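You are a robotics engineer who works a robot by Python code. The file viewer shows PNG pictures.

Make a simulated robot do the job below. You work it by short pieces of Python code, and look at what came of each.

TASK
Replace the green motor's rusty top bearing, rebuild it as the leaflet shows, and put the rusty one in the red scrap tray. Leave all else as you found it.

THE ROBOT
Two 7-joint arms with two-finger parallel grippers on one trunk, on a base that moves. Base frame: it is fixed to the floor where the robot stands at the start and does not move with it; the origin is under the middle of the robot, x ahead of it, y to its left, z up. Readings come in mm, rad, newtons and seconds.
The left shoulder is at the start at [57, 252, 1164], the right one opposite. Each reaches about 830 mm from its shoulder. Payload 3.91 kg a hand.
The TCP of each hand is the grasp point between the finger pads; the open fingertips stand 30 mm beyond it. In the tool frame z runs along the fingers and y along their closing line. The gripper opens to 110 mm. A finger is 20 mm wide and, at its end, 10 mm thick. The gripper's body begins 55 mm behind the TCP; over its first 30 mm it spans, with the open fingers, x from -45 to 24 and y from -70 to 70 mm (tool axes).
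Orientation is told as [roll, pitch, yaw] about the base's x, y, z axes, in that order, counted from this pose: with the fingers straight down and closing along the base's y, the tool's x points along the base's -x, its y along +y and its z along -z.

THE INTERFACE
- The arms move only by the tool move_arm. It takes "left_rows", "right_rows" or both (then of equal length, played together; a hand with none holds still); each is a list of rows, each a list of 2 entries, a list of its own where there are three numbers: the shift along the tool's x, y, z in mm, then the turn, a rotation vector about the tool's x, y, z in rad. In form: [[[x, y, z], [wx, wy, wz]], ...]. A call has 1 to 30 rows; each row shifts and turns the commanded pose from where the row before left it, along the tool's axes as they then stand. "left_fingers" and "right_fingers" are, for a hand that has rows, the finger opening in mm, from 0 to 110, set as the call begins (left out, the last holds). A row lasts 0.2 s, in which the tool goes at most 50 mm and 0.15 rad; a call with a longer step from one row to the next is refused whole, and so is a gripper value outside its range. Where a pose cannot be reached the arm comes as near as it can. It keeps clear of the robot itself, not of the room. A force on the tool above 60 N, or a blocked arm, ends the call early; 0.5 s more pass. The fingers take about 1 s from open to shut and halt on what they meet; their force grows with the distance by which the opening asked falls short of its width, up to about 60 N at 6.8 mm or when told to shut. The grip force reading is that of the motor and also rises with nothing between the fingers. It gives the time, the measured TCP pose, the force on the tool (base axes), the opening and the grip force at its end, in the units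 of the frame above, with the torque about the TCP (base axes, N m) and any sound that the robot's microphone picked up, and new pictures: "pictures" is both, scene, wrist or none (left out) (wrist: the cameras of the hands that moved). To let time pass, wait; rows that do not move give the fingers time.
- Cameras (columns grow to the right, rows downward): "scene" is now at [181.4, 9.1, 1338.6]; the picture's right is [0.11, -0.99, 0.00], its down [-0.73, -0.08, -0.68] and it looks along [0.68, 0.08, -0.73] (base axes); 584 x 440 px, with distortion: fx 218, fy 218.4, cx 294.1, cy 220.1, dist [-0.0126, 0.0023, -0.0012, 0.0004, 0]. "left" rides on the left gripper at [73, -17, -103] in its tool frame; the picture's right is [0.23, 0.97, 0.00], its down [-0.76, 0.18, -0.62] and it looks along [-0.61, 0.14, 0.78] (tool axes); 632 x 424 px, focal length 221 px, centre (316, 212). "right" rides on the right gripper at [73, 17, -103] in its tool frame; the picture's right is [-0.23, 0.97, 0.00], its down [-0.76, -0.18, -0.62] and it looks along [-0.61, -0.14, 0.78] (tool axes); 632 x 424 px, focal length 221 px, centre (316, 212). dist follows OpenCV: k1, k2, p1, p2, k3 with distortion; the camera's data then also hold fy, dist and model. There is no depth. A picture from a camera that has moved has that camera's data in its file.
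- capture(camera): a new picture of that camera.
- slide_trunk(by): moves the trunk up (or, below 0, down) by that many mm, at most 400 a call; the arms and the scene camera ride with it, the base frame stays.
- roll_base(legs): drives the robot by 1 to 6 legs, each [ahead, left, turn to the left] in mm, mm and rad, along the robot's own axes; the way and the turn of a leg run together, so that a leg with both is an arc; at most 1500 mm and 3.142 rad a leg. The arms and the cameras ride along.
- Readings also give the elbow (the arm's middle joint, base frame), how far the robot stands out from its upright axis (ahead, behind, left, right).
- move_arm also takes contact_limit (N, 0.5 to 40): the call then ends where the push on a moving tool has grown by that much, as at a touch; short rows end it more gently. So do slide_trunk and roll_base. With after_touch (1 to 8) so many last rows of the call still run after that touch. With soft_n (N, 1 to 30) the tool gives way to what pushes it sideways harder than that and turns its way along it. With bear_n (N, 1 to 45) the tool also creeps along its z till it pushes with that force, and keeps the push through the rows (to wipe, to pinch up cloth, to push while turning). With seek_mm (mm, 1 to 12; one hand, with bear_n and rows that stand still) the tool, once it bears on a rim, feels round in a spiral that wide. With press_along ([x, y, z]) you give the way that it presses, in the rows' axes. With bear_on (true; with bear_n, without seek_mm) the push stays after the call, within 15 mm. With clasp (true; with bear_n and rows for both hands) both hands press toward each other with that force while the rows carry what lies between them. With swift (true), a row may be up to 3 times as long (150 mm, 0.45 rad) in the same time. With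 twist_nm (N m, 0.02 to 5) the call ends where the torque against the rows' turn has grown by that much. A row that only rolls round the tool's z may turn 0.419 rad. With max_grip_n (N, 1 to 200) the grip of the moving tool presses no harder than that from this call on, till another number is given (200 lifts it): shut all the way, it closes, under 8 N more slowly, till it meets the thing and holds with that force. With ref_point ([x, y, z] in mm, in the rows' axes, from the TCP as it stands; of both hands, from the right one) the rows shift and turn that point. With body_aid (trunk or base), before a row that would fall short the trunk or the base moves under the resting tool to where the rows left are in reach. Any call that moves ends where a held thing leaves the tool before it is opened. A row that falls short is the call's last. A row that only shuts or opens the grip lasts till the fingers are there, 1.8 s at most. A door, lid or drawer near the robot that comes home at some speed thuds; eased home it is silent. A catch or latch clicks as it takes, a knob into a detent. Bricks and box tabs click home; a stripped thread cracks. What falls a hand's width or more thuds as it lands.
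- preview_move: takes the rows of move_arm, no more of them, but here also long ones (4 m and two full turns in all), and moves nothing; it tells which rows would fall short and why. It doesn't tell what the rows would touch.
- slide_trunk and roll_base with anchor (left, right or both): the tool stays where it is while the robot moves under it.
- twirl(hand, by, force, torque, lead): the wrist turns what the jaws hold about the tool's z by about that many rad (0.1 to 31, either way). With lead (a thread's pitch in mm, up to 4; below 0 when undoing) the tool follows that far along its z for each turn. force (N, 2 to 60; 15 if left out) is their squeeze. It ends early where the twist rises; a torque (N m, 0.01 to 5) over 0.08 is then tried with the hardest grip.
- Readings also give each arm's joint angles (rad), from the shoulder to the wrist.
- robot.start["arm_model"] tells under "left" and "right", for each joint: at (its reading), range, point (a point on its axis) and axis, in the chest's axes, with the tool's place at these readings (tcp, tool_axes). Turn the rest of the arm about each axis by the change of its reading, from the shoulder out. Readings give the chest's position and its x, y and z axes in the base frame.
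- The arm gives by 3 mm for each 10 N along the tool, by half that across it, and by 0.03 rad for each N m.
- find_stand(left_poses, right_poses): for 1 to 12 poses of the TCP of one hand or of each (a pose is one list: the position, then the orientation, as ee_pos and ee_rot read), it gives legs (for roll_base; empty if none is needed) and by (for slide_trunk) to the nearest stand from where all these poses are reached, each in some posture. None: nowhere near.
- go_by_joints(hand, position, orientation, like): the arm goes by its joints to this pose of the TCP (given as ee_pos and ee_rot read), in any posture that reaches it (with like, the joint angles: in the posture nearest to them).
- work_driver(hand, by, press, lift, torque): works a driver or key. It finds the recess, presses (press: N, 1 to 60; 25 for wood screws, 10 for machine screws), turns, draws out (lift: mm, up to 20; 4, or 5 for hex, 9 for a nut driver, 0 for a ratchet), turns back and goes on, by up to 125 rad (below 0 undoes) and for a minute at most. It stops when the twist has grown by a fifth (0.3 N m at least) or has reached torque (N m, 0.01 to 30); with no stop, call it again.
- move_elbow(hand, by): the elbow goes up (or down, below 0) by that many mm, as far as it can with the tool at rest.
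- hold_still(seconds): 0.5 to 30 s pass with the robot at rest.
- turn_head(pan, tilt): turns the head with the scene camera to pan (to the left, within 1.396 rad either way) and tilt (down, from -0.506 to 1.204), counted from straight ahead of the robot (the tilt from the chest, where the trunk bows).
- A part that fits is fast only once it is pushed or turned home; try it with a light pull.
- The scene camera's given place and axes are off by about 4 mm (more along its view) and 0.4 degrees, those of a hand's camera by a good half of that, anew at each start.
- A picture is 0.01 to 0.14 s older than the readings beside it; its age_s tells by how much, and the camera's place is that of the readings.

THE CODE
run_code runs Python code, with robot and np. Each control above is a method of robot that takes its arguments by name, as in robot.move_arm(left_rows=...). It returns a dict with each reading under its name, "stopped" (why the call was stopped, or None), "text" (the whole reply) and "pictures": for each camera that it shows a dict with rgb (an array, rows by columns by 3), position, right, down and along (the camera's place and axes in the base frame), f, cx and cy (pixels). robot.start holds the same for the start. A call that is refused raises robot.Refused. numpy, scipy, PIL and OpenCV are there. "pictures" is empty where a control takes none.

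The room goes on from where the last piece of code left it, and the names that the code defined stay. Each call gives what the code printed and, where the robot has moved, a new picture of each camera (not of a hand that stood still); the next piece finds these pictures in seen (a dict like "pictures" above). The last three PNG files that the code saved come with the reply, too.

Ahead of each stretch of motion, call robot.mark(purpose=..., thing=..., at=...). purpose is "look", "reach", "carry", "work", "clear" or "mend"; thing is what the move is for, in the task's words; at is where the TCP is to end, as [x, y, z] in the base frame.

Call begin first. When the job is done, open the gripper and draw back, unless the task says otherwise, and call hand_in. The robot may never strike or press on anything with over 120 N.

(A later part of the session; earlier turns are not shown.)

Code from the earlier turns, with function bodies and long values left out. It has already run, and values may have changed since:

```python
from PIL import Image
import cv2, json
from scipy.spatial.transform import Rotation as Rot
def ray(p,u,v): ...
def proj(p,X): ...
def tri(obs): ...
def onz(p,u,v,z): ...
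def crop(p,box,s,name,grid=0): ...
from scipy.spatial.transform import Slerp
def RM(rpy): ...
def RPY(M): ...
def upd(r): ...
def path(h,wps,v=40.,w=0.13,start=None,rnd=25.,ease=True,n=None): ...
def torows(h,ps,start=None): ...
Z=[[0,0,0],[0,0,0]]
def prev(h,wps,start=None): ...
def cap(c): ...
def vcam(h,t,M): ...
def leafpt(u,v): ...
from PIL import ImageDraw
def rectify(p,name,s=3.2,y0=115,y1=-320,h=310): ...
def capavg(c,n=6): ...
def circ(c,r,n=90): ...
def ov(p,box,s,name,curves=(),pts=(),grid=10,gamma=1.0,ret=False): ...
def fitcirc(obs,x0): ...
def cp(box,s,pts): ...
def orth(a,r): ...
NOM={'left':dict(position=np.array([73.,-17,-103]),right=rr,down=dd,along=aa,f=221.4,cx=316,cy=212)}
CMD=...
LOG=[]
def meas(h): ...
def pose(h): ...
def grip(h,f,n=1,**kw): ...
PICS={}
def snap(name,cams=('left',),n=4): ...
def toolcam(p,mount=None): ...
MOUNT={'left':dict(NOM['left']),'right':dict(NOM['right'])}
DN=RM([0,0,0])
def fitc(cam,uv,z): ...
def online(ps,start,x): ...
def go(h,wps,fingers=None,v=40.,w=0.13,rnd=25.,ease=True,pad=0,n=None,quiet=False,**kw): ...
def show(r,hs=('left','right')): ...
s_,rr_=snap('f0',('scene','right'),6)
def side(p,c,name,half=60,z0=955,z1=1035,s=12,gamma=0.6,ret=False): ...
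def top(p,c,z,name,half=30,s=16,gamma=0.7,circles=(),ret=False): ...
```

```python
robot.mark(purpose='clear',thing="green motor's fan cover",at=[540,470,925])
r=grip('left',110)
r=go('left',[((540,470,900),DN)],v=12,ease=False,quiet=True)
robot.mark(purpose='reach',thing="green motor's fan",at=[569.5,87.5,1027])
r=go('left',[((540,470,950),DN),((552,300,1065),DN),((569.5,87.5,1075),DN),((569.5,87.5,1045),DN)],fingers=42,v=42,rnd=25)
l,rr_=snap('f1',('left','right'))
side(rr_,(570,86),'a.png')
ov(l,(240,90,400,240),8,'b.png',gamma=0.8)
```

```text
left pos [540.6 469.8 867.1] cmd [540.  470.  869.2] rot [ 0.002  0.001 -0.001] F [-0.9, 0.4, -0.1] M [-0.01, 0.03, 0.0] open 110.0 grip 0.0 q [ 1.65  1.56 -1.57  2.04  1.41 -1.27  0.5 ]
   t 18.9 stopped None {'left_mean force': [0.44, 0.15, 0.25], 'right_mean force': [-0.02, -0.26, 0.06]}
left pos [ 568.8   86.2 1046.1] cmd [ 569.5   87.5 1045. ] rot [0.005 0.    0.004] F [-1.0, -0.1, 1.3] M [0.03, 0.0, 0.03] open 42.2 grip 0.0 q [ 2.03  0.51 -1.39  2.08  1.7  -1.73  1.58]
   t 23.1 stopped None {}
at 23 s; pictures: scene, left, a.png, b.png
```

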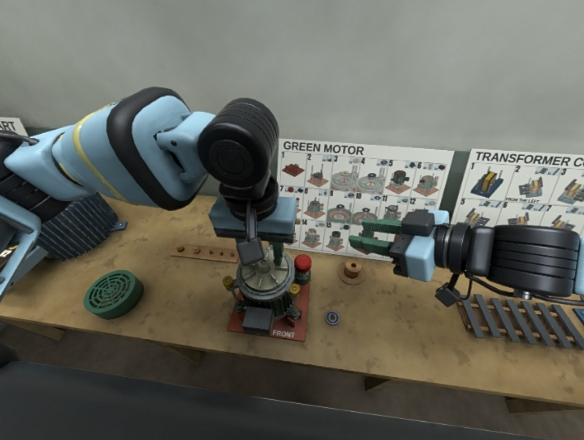

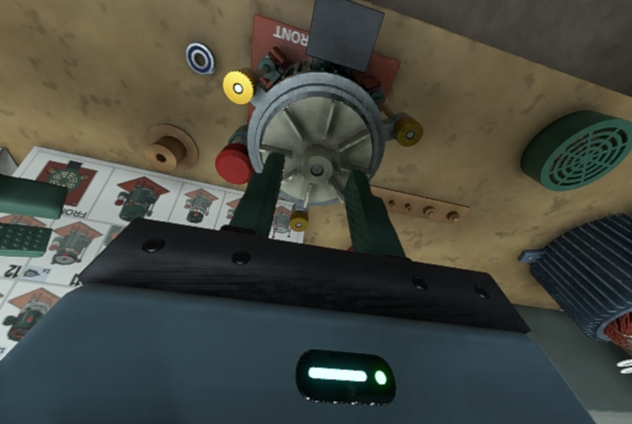

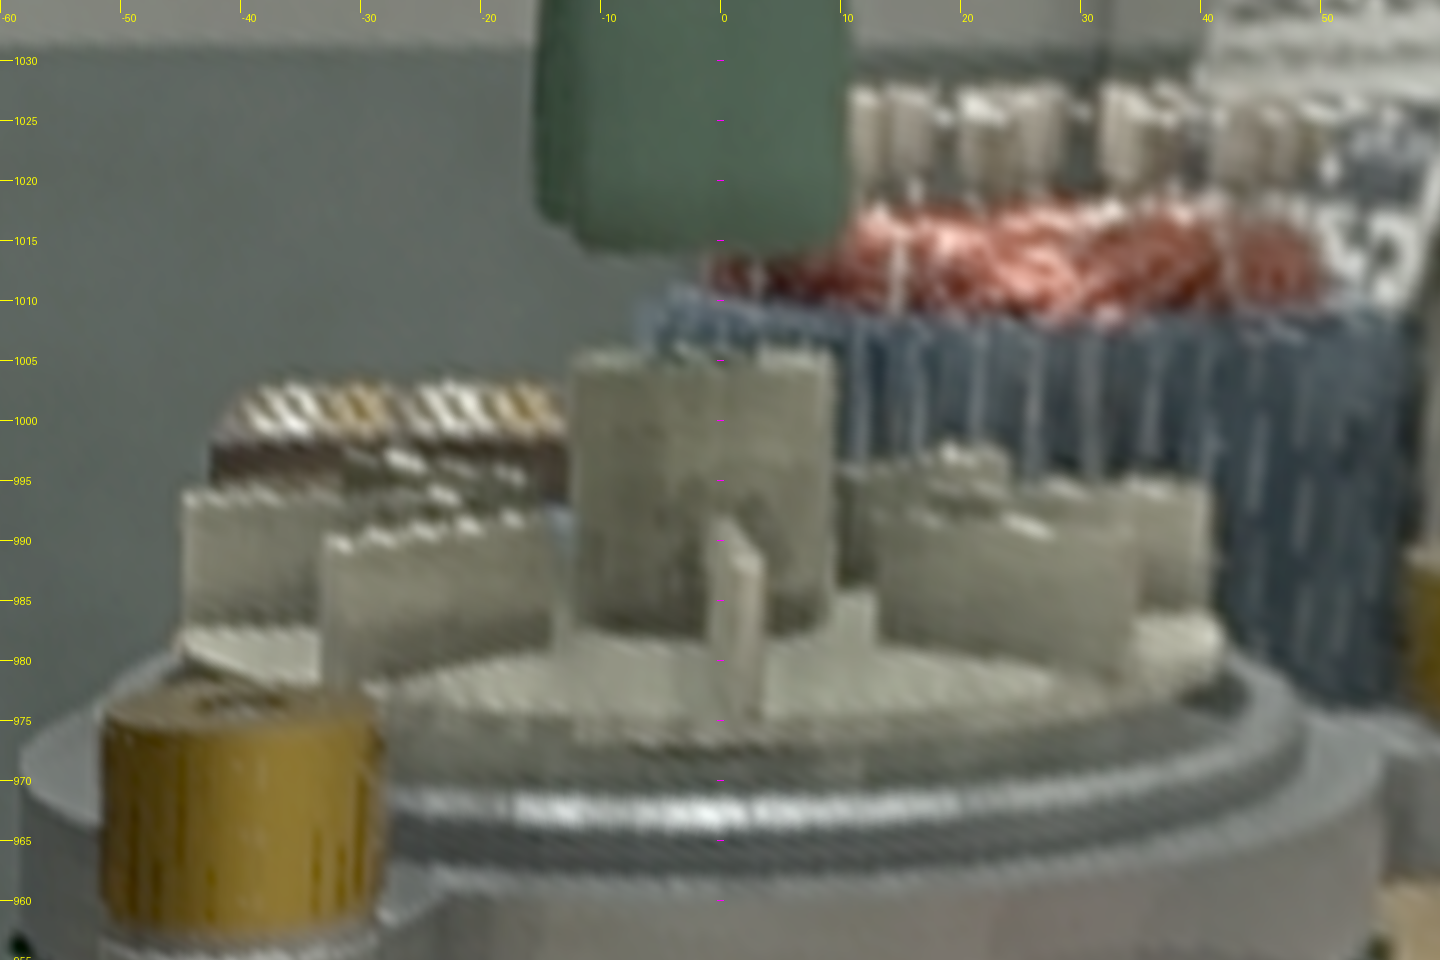

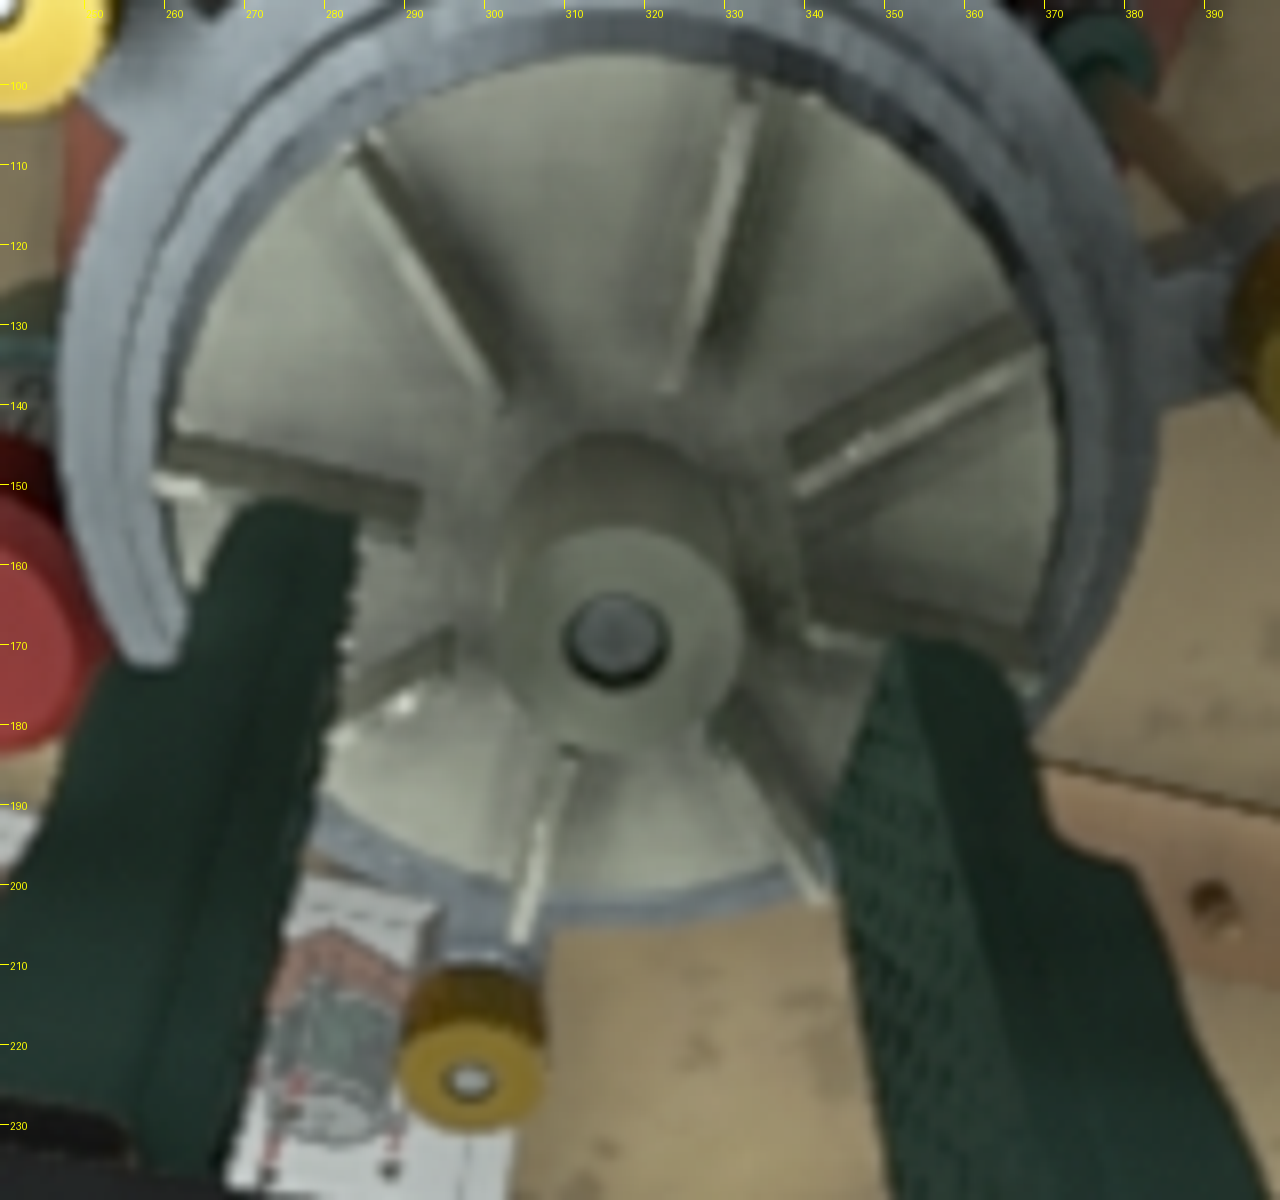

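```python
for u,v in [(284,153.7),(351.5,168.8),(343,192)]: print(onz(NOM['left'],u,v,30))
tc=toolcam(l)
for z in (38,40,42): print(z,onz(tc,316.2,169.2,z))
ov(l,(215,65,265,115),14,'x.png');ov(l,(385,105,435,155),14,'y.png')
a=ov(l,(215,65,265,115),12,None,ret=True);b=ov(l,(385,105,435,155),12,None,ret=True)
Image.fromarray(np.hstack([np.array(a),np.array(b)])).save('a.png')
ov(l,(370,180,480,235),12,'b.png')
import os;os.remove('x.png');os.remove('y.png')
```

```text
[ 11.1314 -23.4296  30.    ]
[10.778  21.7677 30.    ]
[-8.1209 21.8127 30.    ]
38 [-0.1263  0.8337 38.    ]
40 [-1.1466  1.0739 40.    ]
42 [-2.1668  1.3141 42.    ]
at 23 s; pictures: a.png, b.png
```

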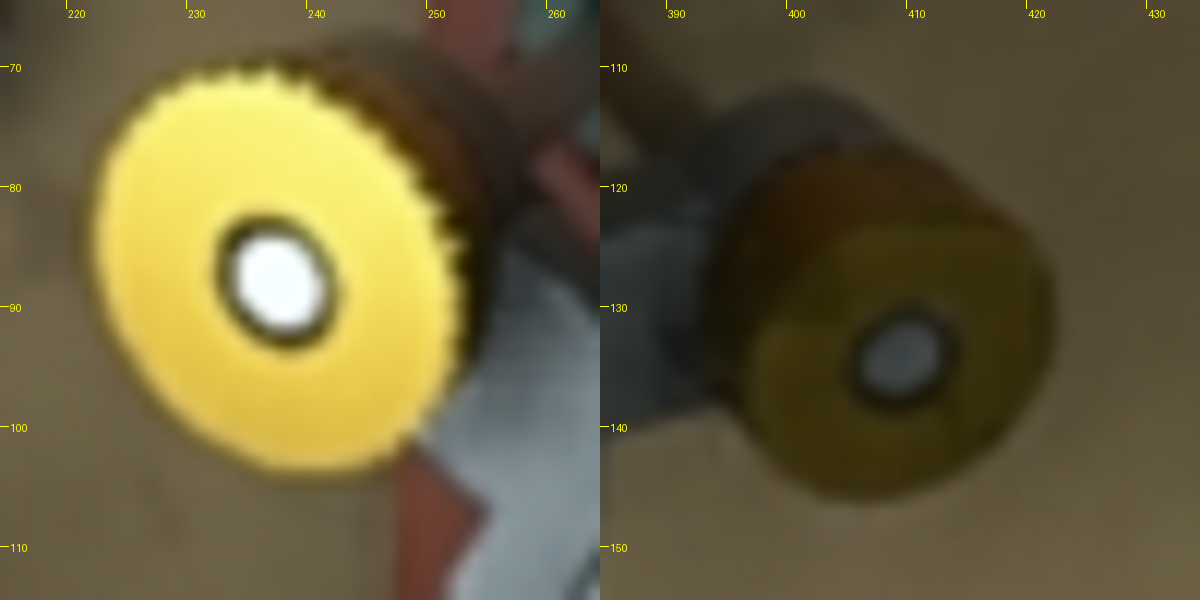

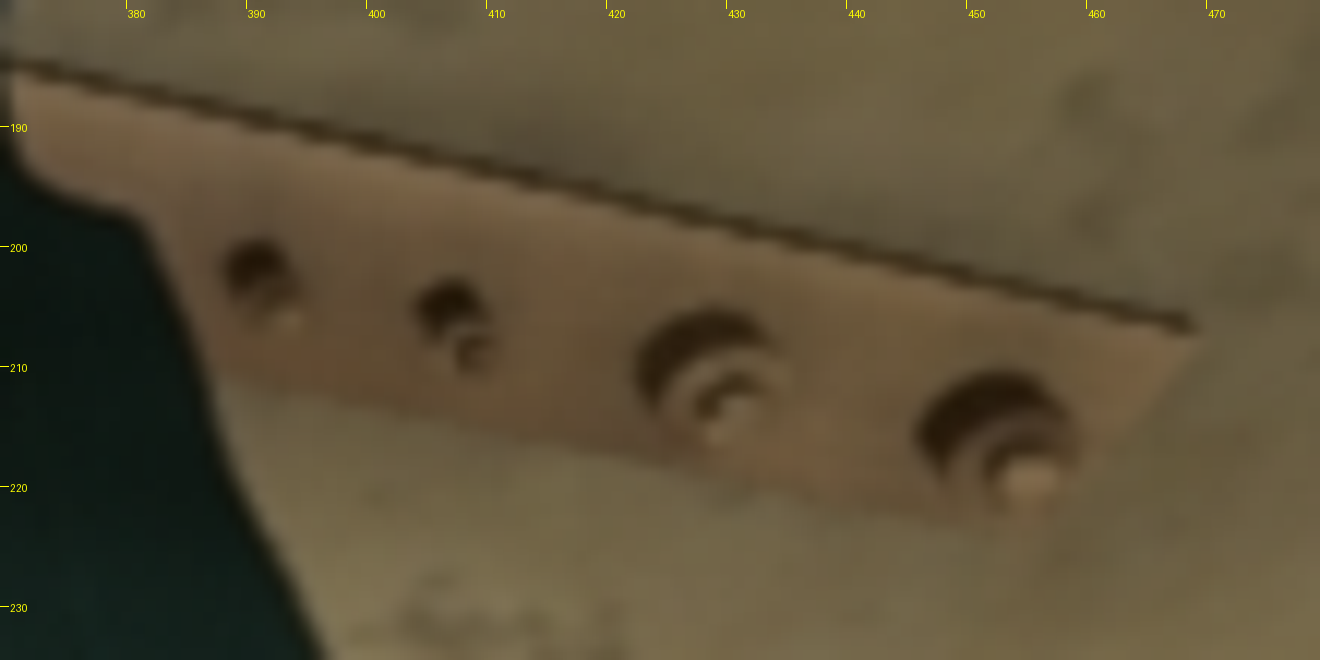

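```python
MOUNT['left']['position']=np.array([71.4,-16.1,-102.3])
r=go('left',[((570.4,88.0,1026),DN)],v=8,fingers=34,contact_limit=5)
r=grip('left',0,max_grip_n=50)
l,rr_=snap('f2',('left','right'))
FAN_ON=CMD['left'][0].copy()
robot.mark(purpose='work',thing="green motor's fan",at=[570.4,88,1062])
r=go('left',[((570.4,88.0,1044),DN)],v=4,contact_limit=35)
l2,rr_=snap('f3',('left','right'))
side(rr_,(570,86),'a.png')
a=ov(l,(260,120,380,240),6,None,gamma=0.8,ret=True);b=ov(l2,(260,120,380,240),6,None,gamma=0.8,ret=True)
Image.fromarray(np.hstack([np.array(a),np.array(b)])).save('b.png')
```

```text
left pos [ 570.5   87.9 1027.4] cmd [ 570.4   88.  1026. ] rot [0.005 0.    0.004] F [-0.4, -0.2, -0.3] M [0.01, 0.02, 0.01] open 34.1 grip 0.1 q [ 1.99  0.52 -1.41  2.09  1.66 -1.71  1.58]
   t 24.4 stopped None {}
left pos [ 570.4   87.7 1027.4] cmd [ 570.4   88.  1026. ] rot [0.005 0.    0.004] F [-0.1, -1.0, 0.1] M [0.0, -0.02, -0.02] open 20.6 grip 47.1 q [ 1.99  0.52 -1.41  2.09  1.66 -1.71  1.58]
   t 25.2 stopped None {'left_mean force': [-0.02, -0.51, 0.01], 'right_mean force': [0.16, 0.07, 0.08]}
left pos [ 569.9   88.3 1042.8] cmd [ 570.4   88.  1044. ] rot [0.005 0.    0.004] F [0.8, -1.2, 0.2] M [0.05, -0.01, -0.01] open 20.6 grip 47.1 q [ 2.02  0.52 -1.39  2.08  1.69 -1.73  1.58]
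   t 26.8 stopped None {'heard': 'pop'}
at 27 s; pictures: scene, left, a.png, b.png
```

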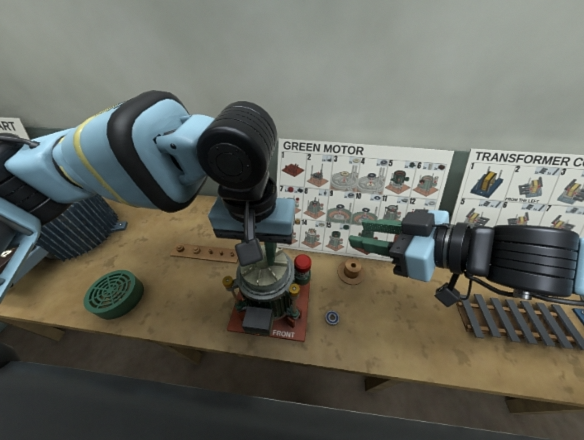

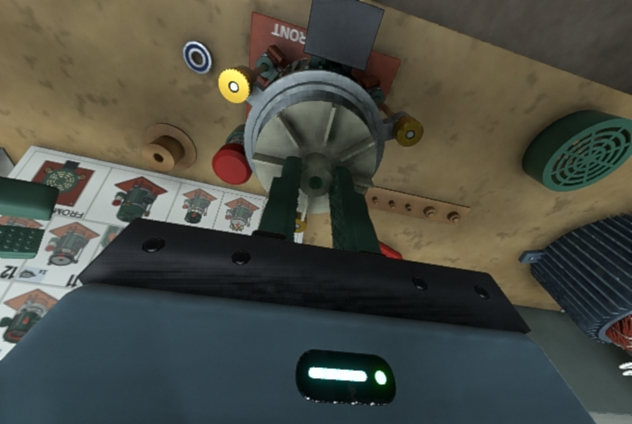

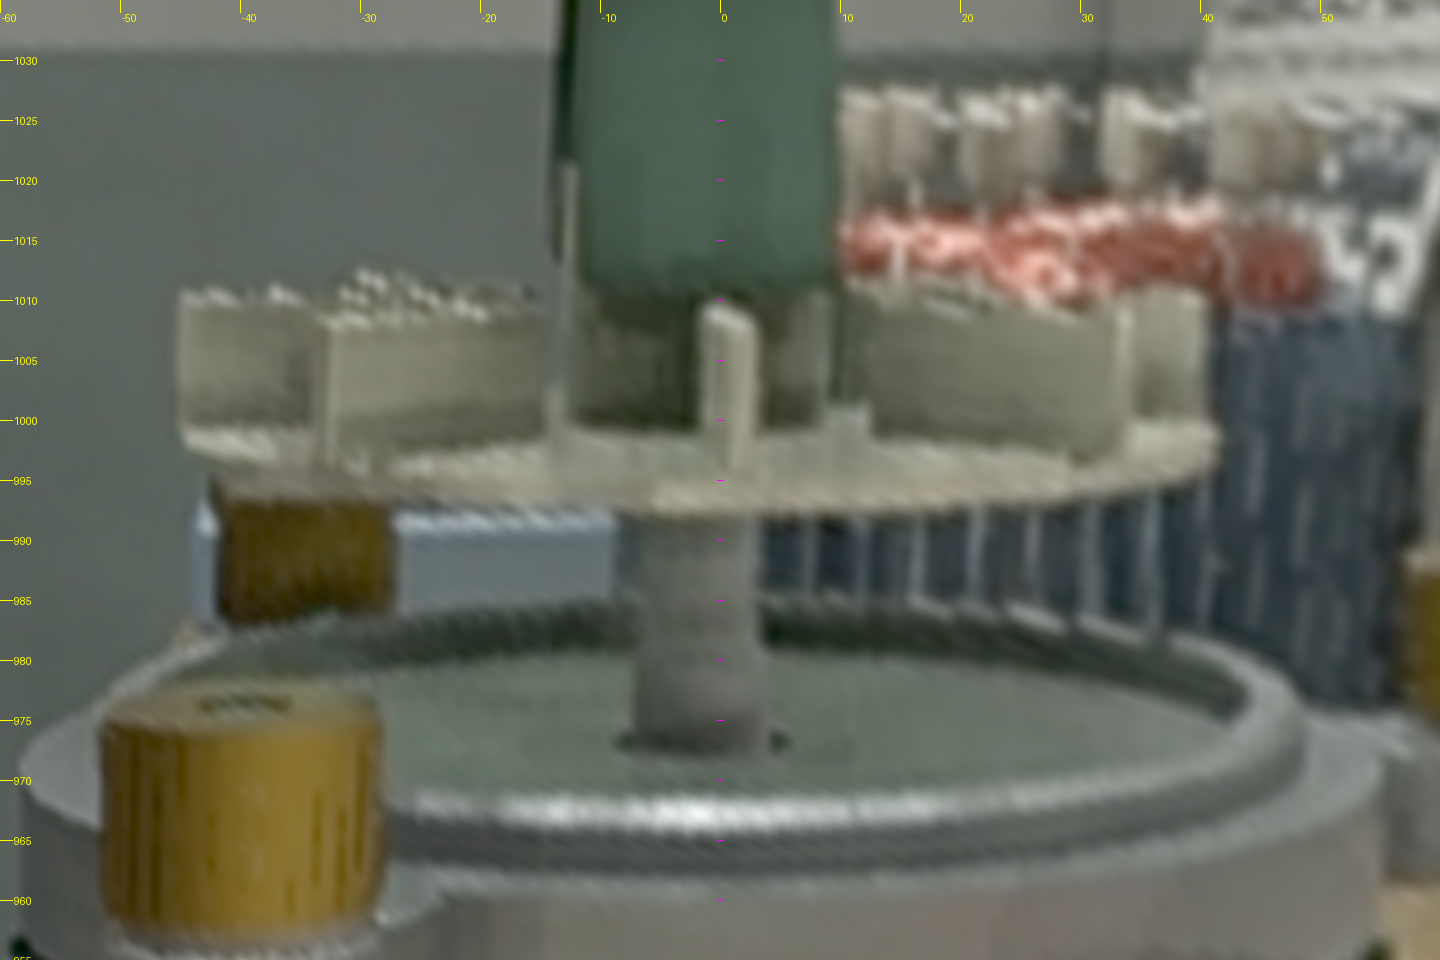

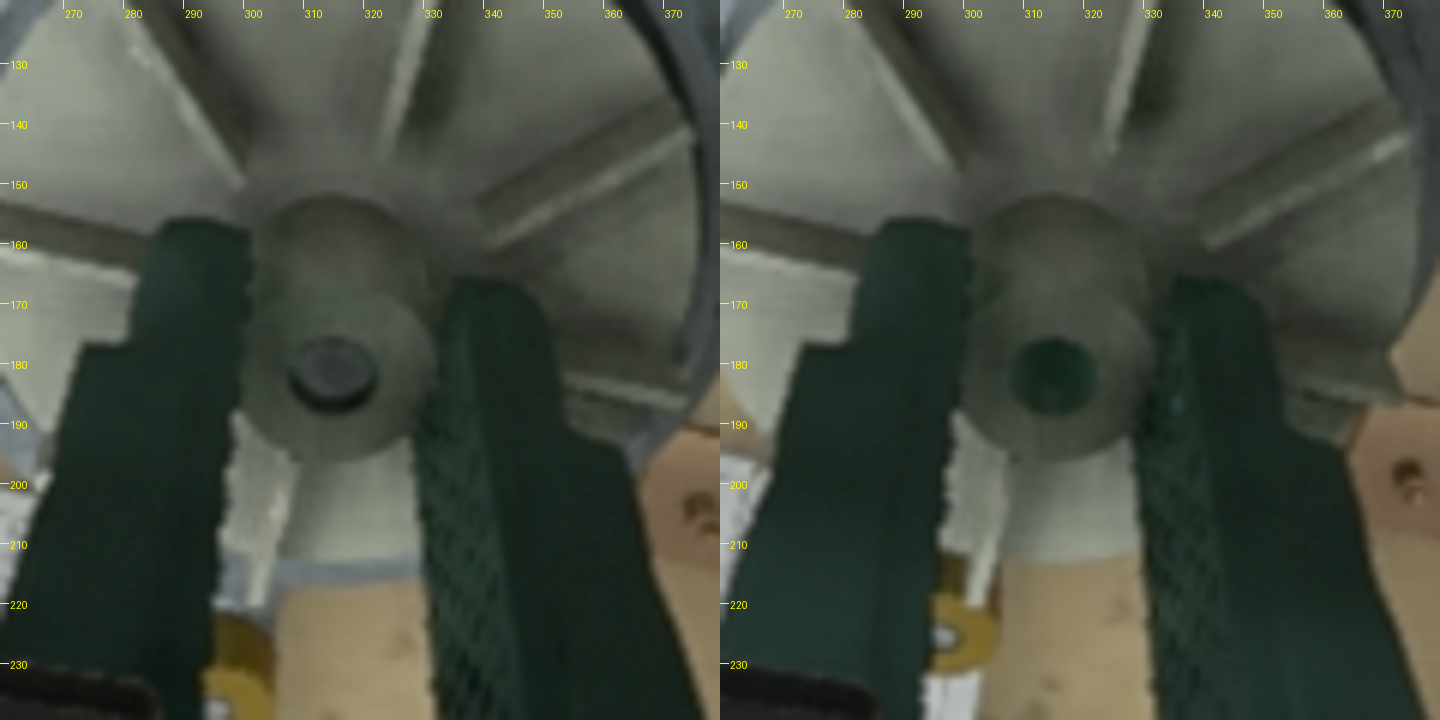

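```python
robot.mark(purpose='carry',thing="green motor's fan",at=[525,330,865])
r=go('left',[((570.4,88,1060),DN)],v=8,ease=False,quiet=True)
r=go('left',[((570.4,88,1085),DN),((545,250,1080),DN),((525,330,980),DN),((525,330,877),DN)],v=42,rnd=22)
r=go('left',[((525,330,857),DN)],v=2.5,contact_limit=3,ease=False)
FAN_OFF=CMD['left'][0].copy()
l,s_,rr_=snap('f4',('left','scene','right'),6)
ov(s_,(215,225,325,325),11,'a.png')
side(rr_,(570,86),'b.png')
side(rr_,(534,26),'c.png',half=25,z0=950,z1=1000,s=22)
```

```text
left pos [526.3 329.7 876.7] cmd [525. 330. 877.] rot [0.005 0.    0.004] F [0.0, 0.7, -0.3] M [-0.04, -0.01, 0.01] open 20.6 grip 48.0 q [ 1.61  1.32 -1.53  2.3   1.28 -1.4   1.01]
   t 30.3 stopped None {}
left pos [525.2 329.5 863.4] cmd [525.  330.  863.4] rot [0.005 0.    0.004] F [-0.2, 0.2, -0.2] M [-0.01, -0.01, 0.02] open 20.6 grip 47.4 q [ 1.58  1.31 -1.54  2.29  1.25 -1.37  1.01]
   t 32.1 stopped stopped in row 7 (left hand): the force on the tool changed by as much as was asked; the commanded pose now lies on the row's line, as far along as the tool got {}
at 32 s; pictures: scene, left, a.png, b.png, c.png
```

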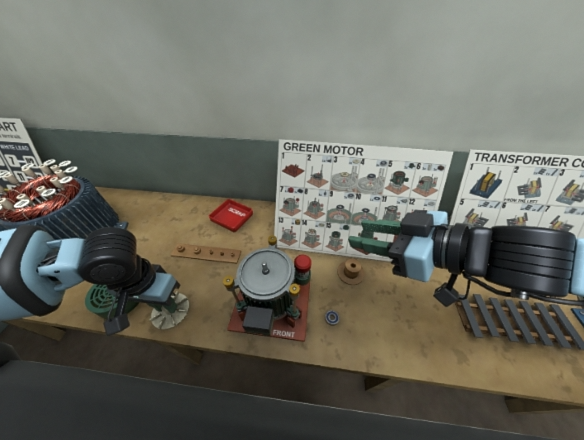

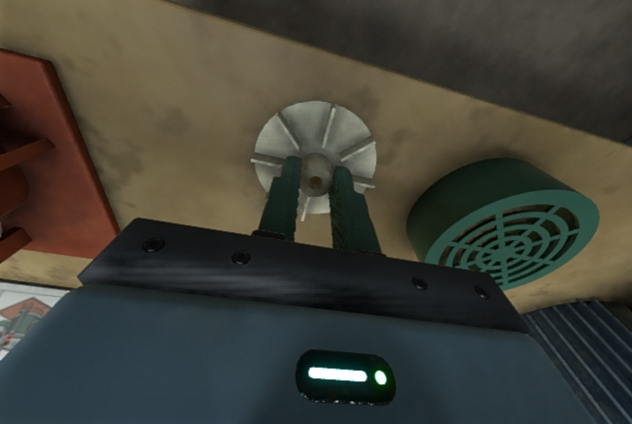

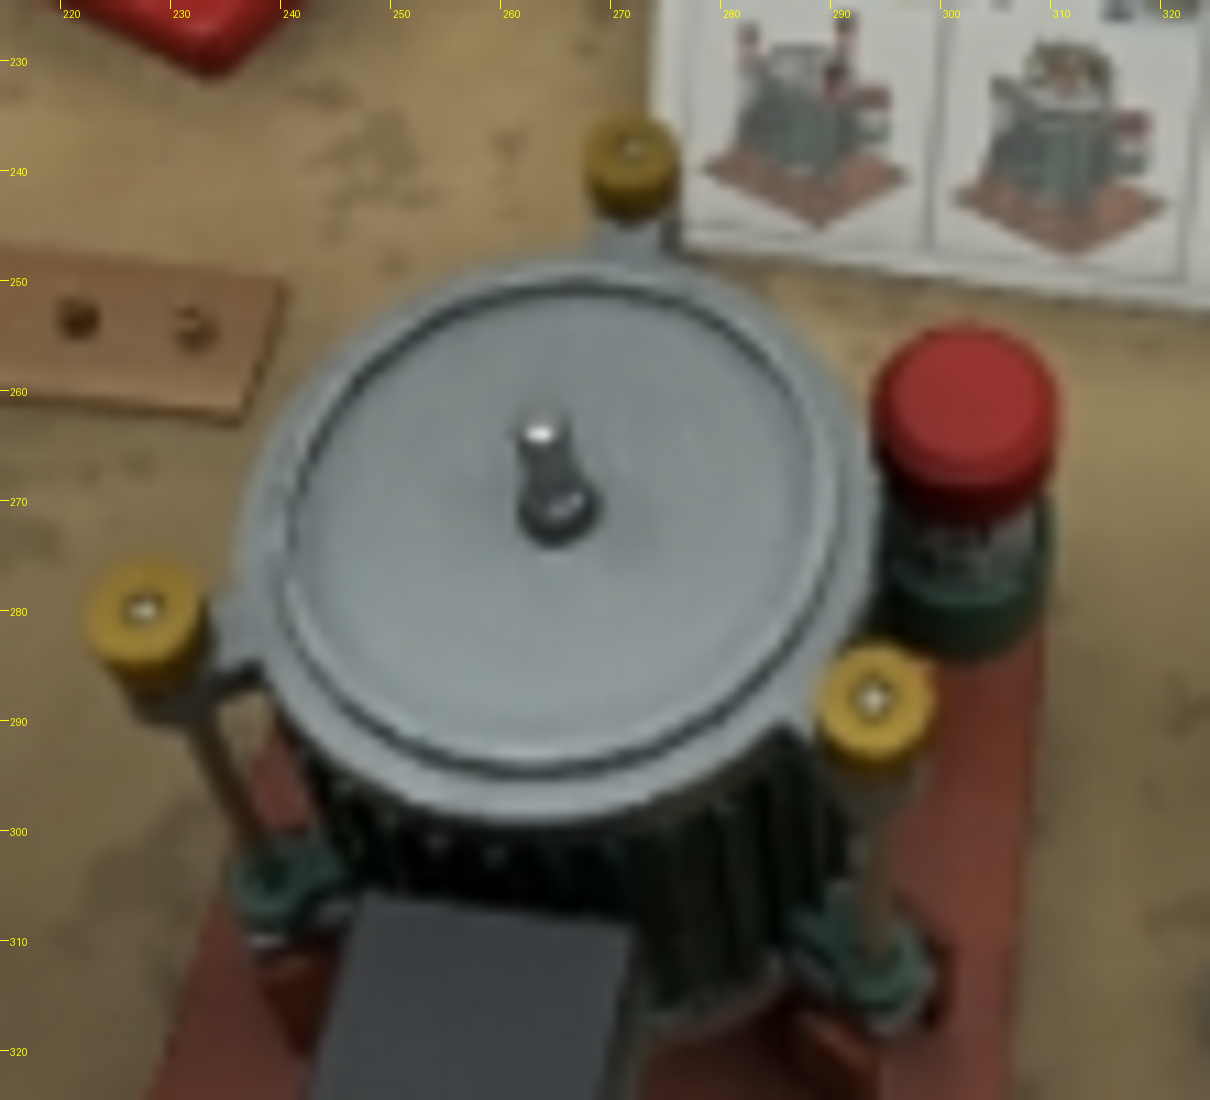

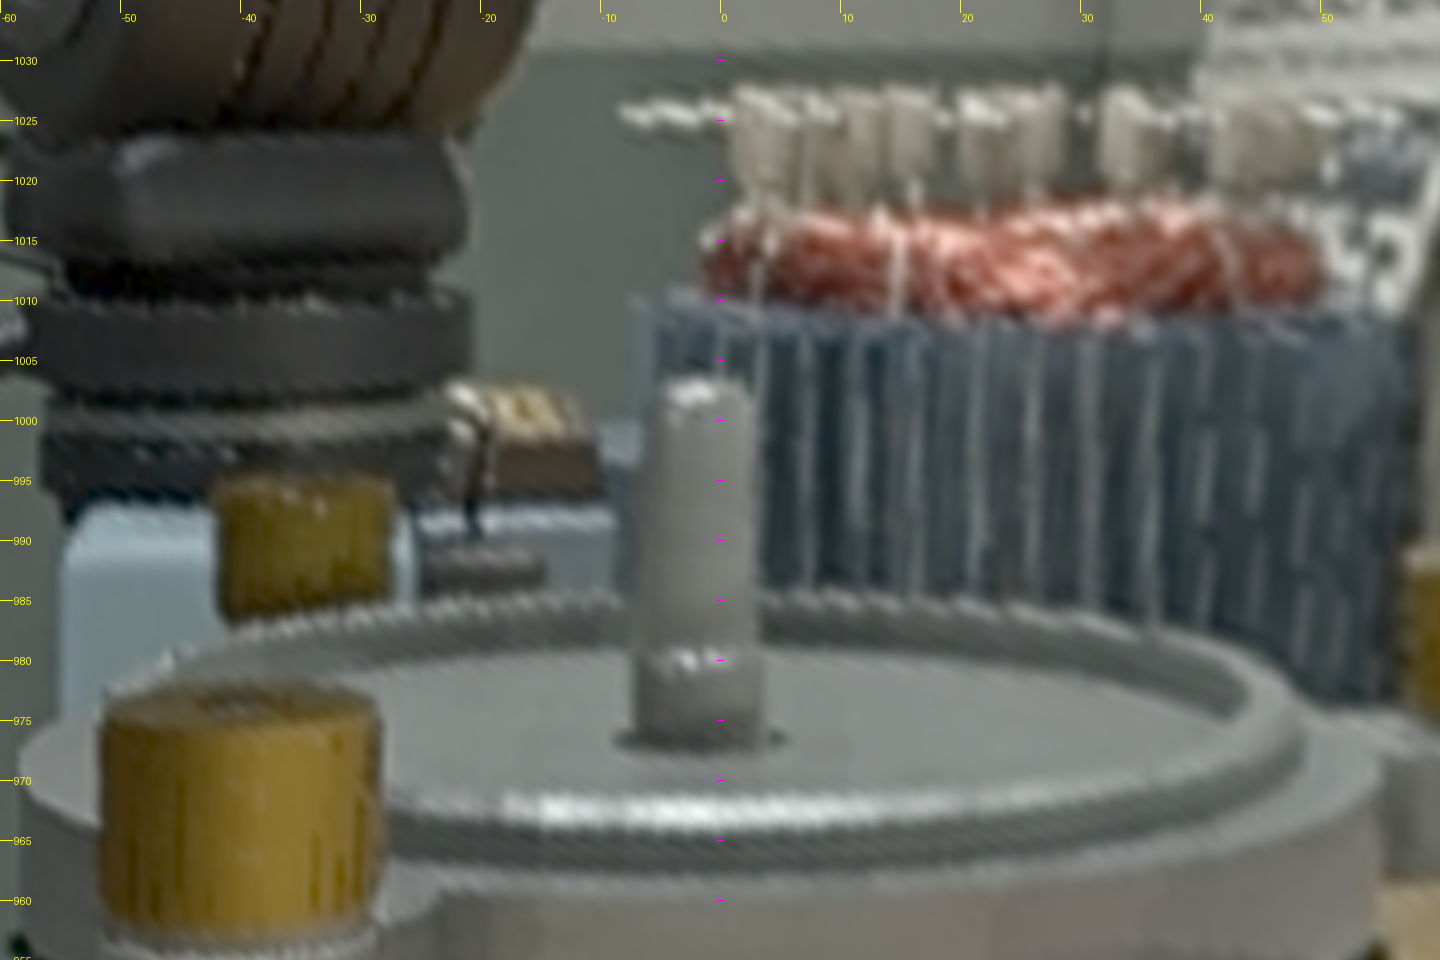

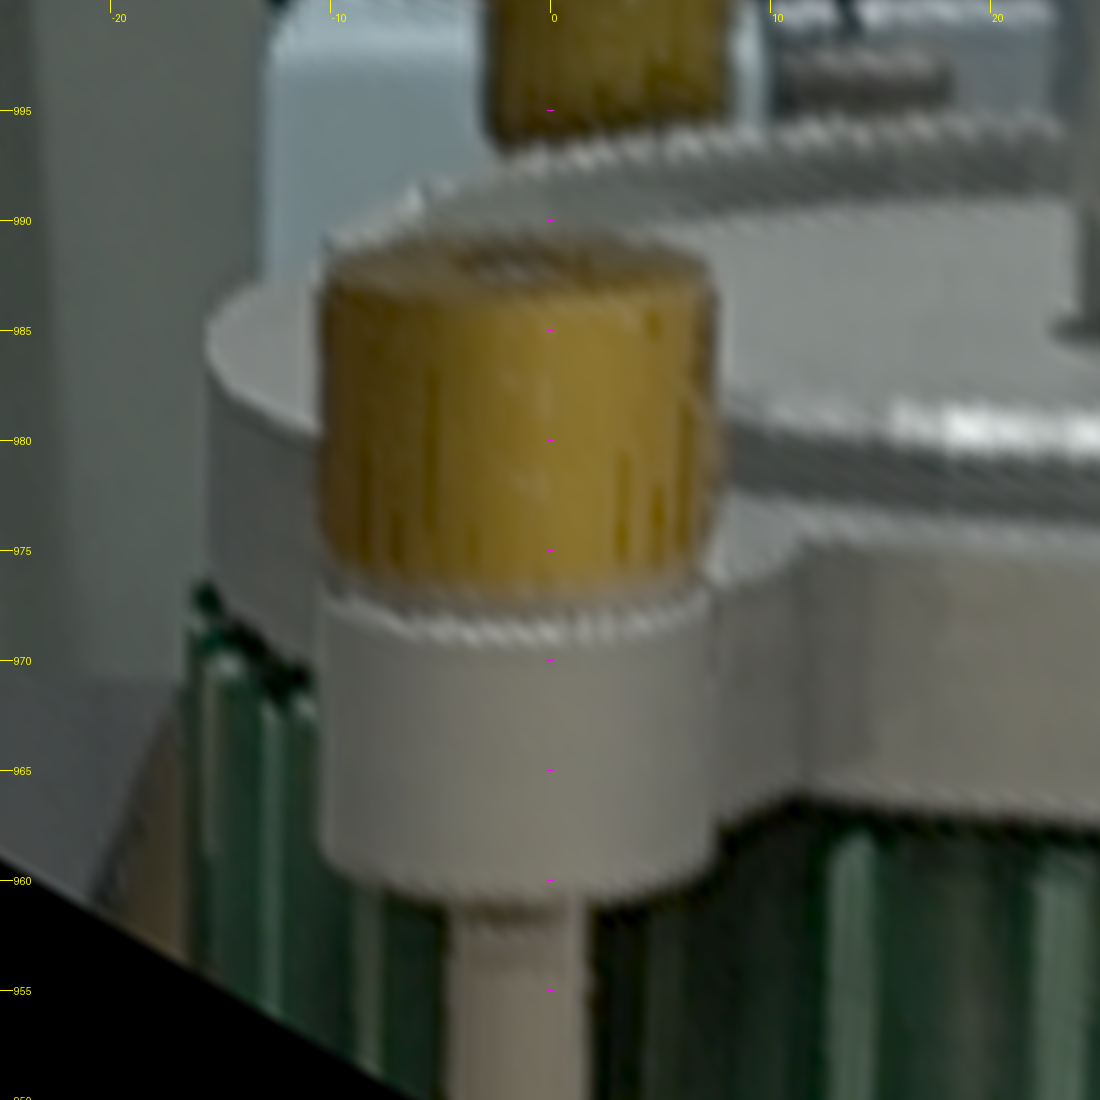

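```python
def wcam(p,use='mix'):
    h=p['hand'];m=MOUNT[h]
    if use=='cmd': t,M=p['cmd']
    elif use=='meas': t,M=p['meas']
    else:
        M=np.stack([p['right'],p['down'],p['along']],1)@np.stack([NOM[h]['right'],NOM[h]['down'],NOM[h]['along']],1).T
        M=Rot.from_matrix([Rot.from_matrix(M).as_matrix(),p['meas'][1]]).mean().as_matrix()
        t=(p['cmd'][0]+p['meas'][0])/2
    return dict(position=t+M@m['position'],right=M@m['right'],down=M@m['down'],along=M@m['along'],f=221.4,cx=316,cy=212,rgb=p['rgb'])
OB={'c1_l':dict(B=(244.8,85.6),A=(403.8,128.2)),'c2_l':dict(B=(222.6,92.8),A=(421.3,144.2)),'f1_l':dict(B=(237.8,88),A=(409.5,134.3),C=(298.1,224.3),H=(316.2,169.2))}
for k,o in OB.items():
    c=wcam(PICS[k])
    print(k,{n:onz(c,*uv,1005 if n=='H' else 987.5).round(1).tolist() for n,uv in o.items()})
for n in 'AB': print(n,tri([(wcam(PICS[k]),*o[n]) for k,o in OB.items()]))
ims=[side(PICS[k],(570,86),None,half=20,z0=985,z1=1030,s=16,ret=True) for k in ('f1_r','f2_r','f3_r')]
Image.fromarray(np.hstack([np.array(i) for i in ims])).save('a.png')
```

```text
c1_l {'B': [535.4, 27.3, 987.5], 'A': [537.2, 149.6, 987.5]}
c2_l {'B': [534.6, 27.1, 987.5], 'A': [536.3, 149.1, 987.5]}
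f1_l {'B': [535.0, 28.1, 987.5], 'A': [536.7, 149.6, 987.5], 'C': [641.1, 86.9, 987.5], 'H': [570.6, 88.1, 1005.0]}
A (array([538.321 , 152.6898, 981.0463]), [[0.4, -0.3], [-0.3, 0.3], [-0.2, 0.1]])
B (array([534.9376,  27.5762, 987.6811]), [[0.3, -0.5], [0.7, 1.0], [-0.9, -0.3]])
at 32 s; pictures: a.png
```

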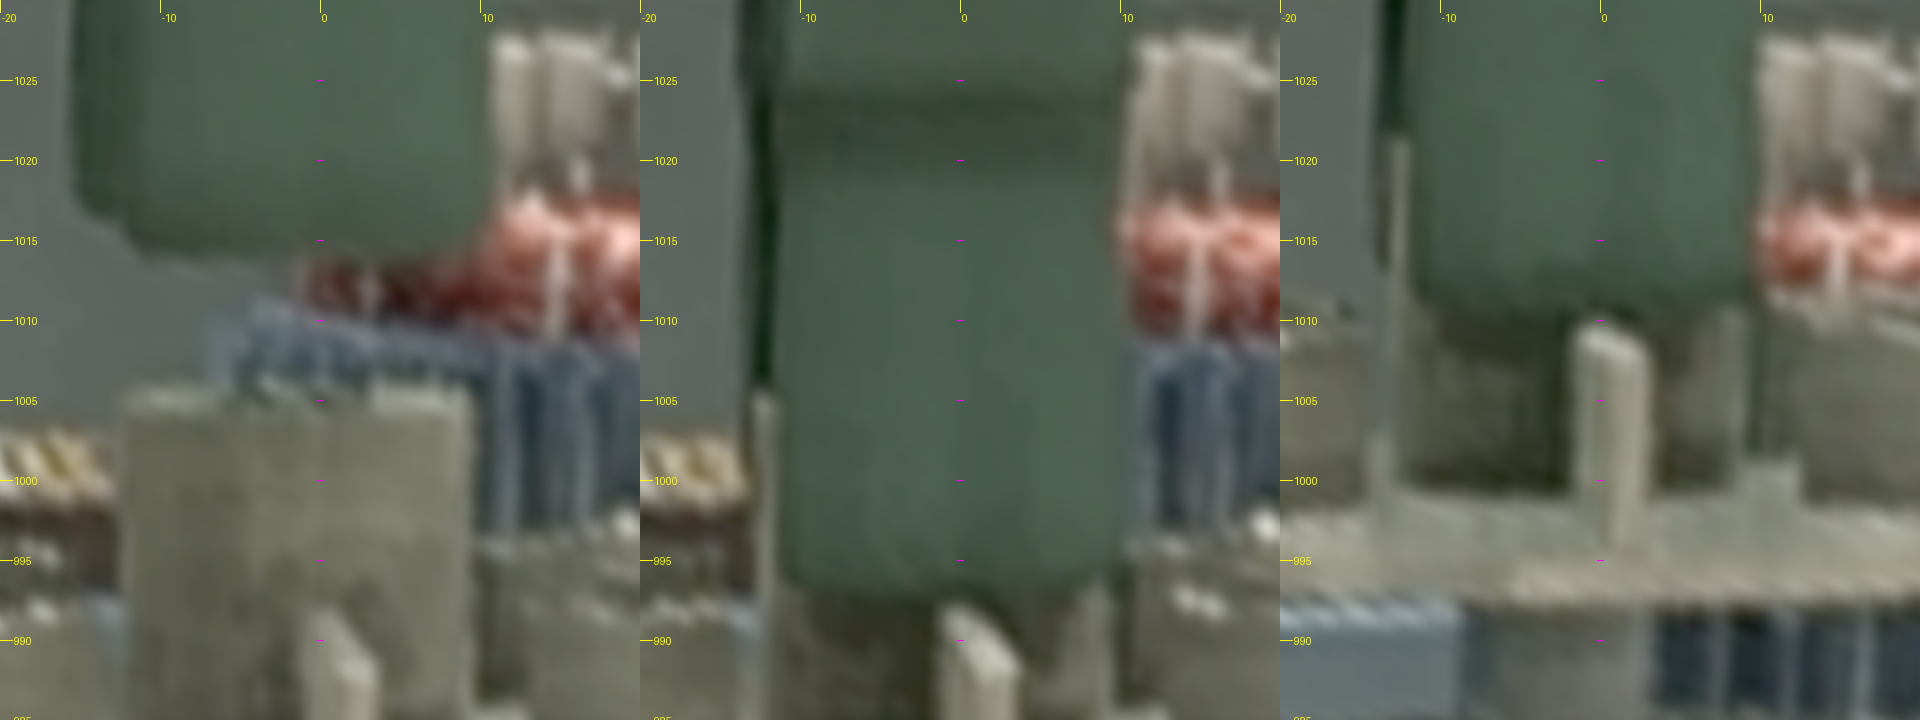

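```python
NUT={'A':np.array([536.7,149.4]),'B':np.array([535.0,27.6]),'C':np.array([641.1,87.0])}
AX=np.array([570.6,88.0])
def Y(a): return RM([0,0,a])
robot.mark(purpose='clear',thing="green motor's fan",at=[525,330,900])
r=grip('left',34)
robot.mark(purpose='reach',thing="front right nut",at=[535,27.6,1010])
r=go('left',[((525,330,980),DN),((525,270,1070),None),((535,27.6,1070),Y(-0.6)),((535,27.6,1026),None)],v=42,rnd=25)
l,rr_=snap('b1',('left','right'))
side(rr_,(534,26),'a.png',half=35,z0=955,z1=1015,s=16)
ov(l,(260,120,380,240),8,'b.png',gamma=0.8)
```

```text
left pos [524.5 329.2 863.4] cmd [525.  330.  863.4] rot [0.005 0.    0.004] F [0.5, 0.0, 0.6] M [0.04, -0.04, 0.0] open 34.1 grip 0.1 q [ 1.58  1.32 -1.54  2.29  1.25 -1.37  1.01]
   t 32.7 stopped None {'left_mean force': [0.14, -0.03, 0.18], 'right_mean force': [0.16, 0.09, -0.04]}
left pos [ 534.9   28.2 1026.2] cmd [ 535.    27.6 1026. ] rot [ 0.002  0.003 -0.603] F [-0.1, 0.2, -0.2] M [0.0, 0.02, 0.0] open 34.1 grip 0.0 q [ 2.03  0.34 -1.45  2.08  1.67 -1.67  1.15]
   t 36.0 stopped None {}
at 36 s; pictures: scene, left, a.png, b.png
```

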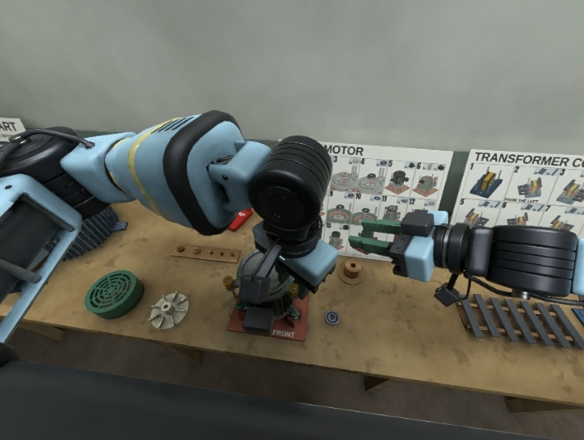

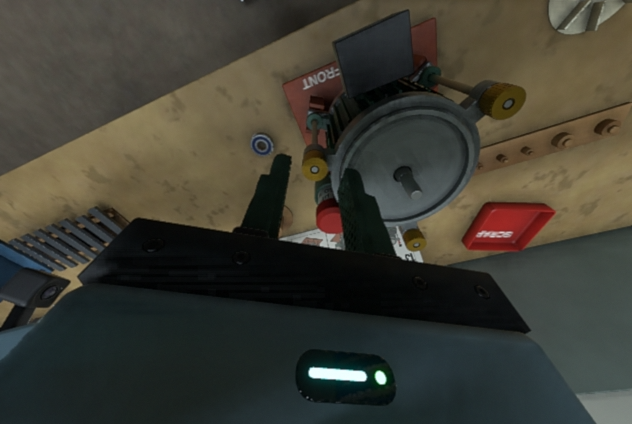

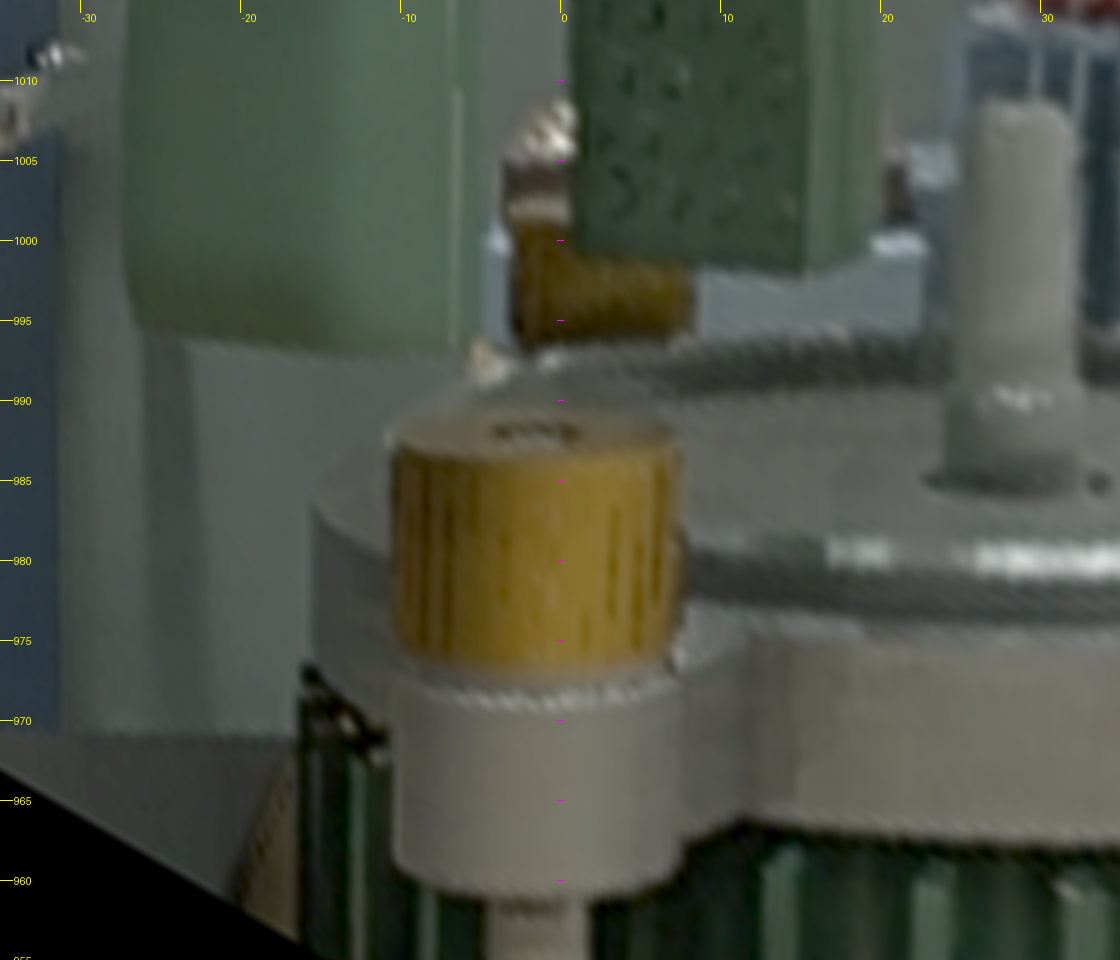

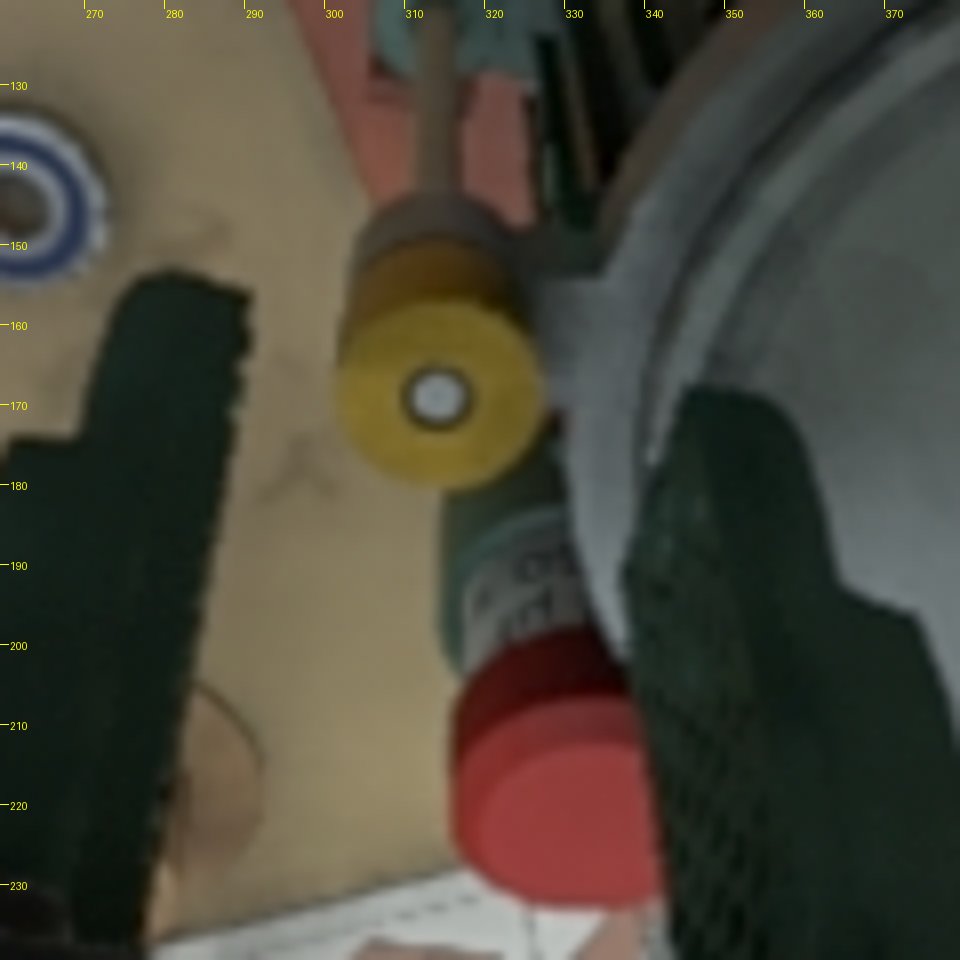

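```python
tc=toolcam(l);d=onz(tc,314.2,169.1,38.3);print(d, CMD['left'][1]@d+CMD['left'][0])
NUT['B']=np.array([535.2,27.3])
r=go('left',[((*NUT['B'],1010.3),None)],v=8,fingers=27,contact_limit=5)
robot.mark(purpose='work',thing="front right nut",at=[535,27.3,1012])
r=upd(robot.twirl(hand='left',by=-3.14,force=20,torque=1.0,lead=-1.0));print(r['text'])
l,rr_=snap('b2',('left','right'))
side(rr_,(534,26),'a.png',half=35,z0=955,z1=1015,s=16)
ov(l,(260,120,380,240),8,'b.png',gamma=0.8)
```

```text
[-0.5663 -0.6027 38.3   ] [535.1271  26.7828 987.7   ]
left pos [ 534.9   27.3 1010.6] cmd [ 535.2   27.3 1010.3] rot [ 0.002  0.003 -0.603] F [-0.1, -0.1, 0.9] M [0.01, 0.0, -0.03] open 26.7 grip 0.0 q [ 2.    0.34 -1.48  2.09  1.63 -1.65  1.15]
   t 37.3 stopped None {}
time_s: 55.5
left_ee_pos: [535.0, 26.7, 1011.7]
left_ee_rot: [0.0, -0.001, -0.596]
left_ft_force: [0.4, -0.3, 1.1]
left_mean force: [-0.19, -0.03, -0.17]
left_moment: [-0.02, 0.05, -0.01]
left_opening: 27.0
left_grasp_force: 0.1
left_joint angles: [1.909, 0.326, -1.388, 2.086, 1.587, -1.744, 1.159]
left_elbow: [560.1, 329.7, 1147.9]
right_ee_pos: [621.1, -101.8, 1047.5]
right_ee_rot: [0.0, -1.102, 1.001]
right_ft_force: [0.3, -0.1, -0.6]
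right_mean force: [-0.05, -0.04, 0.28]
right_moment: [0.02, 0.03, 0.02]
right_opening: 40.5
right_grasp_force: 0.0
right_joint angles: [2.157, 1.058, -1.892, 2.375, -2.381, 0.412, -2.297]
right_elbow: [422.0, -530.2, 1191.2]
trunk travel left (down, up): [-428.0, 86.0]
robot x, y, heading: [181.0, 0.4, -0.001]
stands out: [483.0, 280.0, 394.0, 597.0]
chest position: [218.7, -1.1, 1175.8]
chest axes: [[0.9156, -0.0008, -0.402], [0.0009, 1.0, 0.0], [0.402, -0.0004, 0.9156]]
head pan, tilt: [0.113, 0.819]
fingers rolled: -3.142
strokes: 3
at 55 s; pictures: scene, left, a.png, b.png
```

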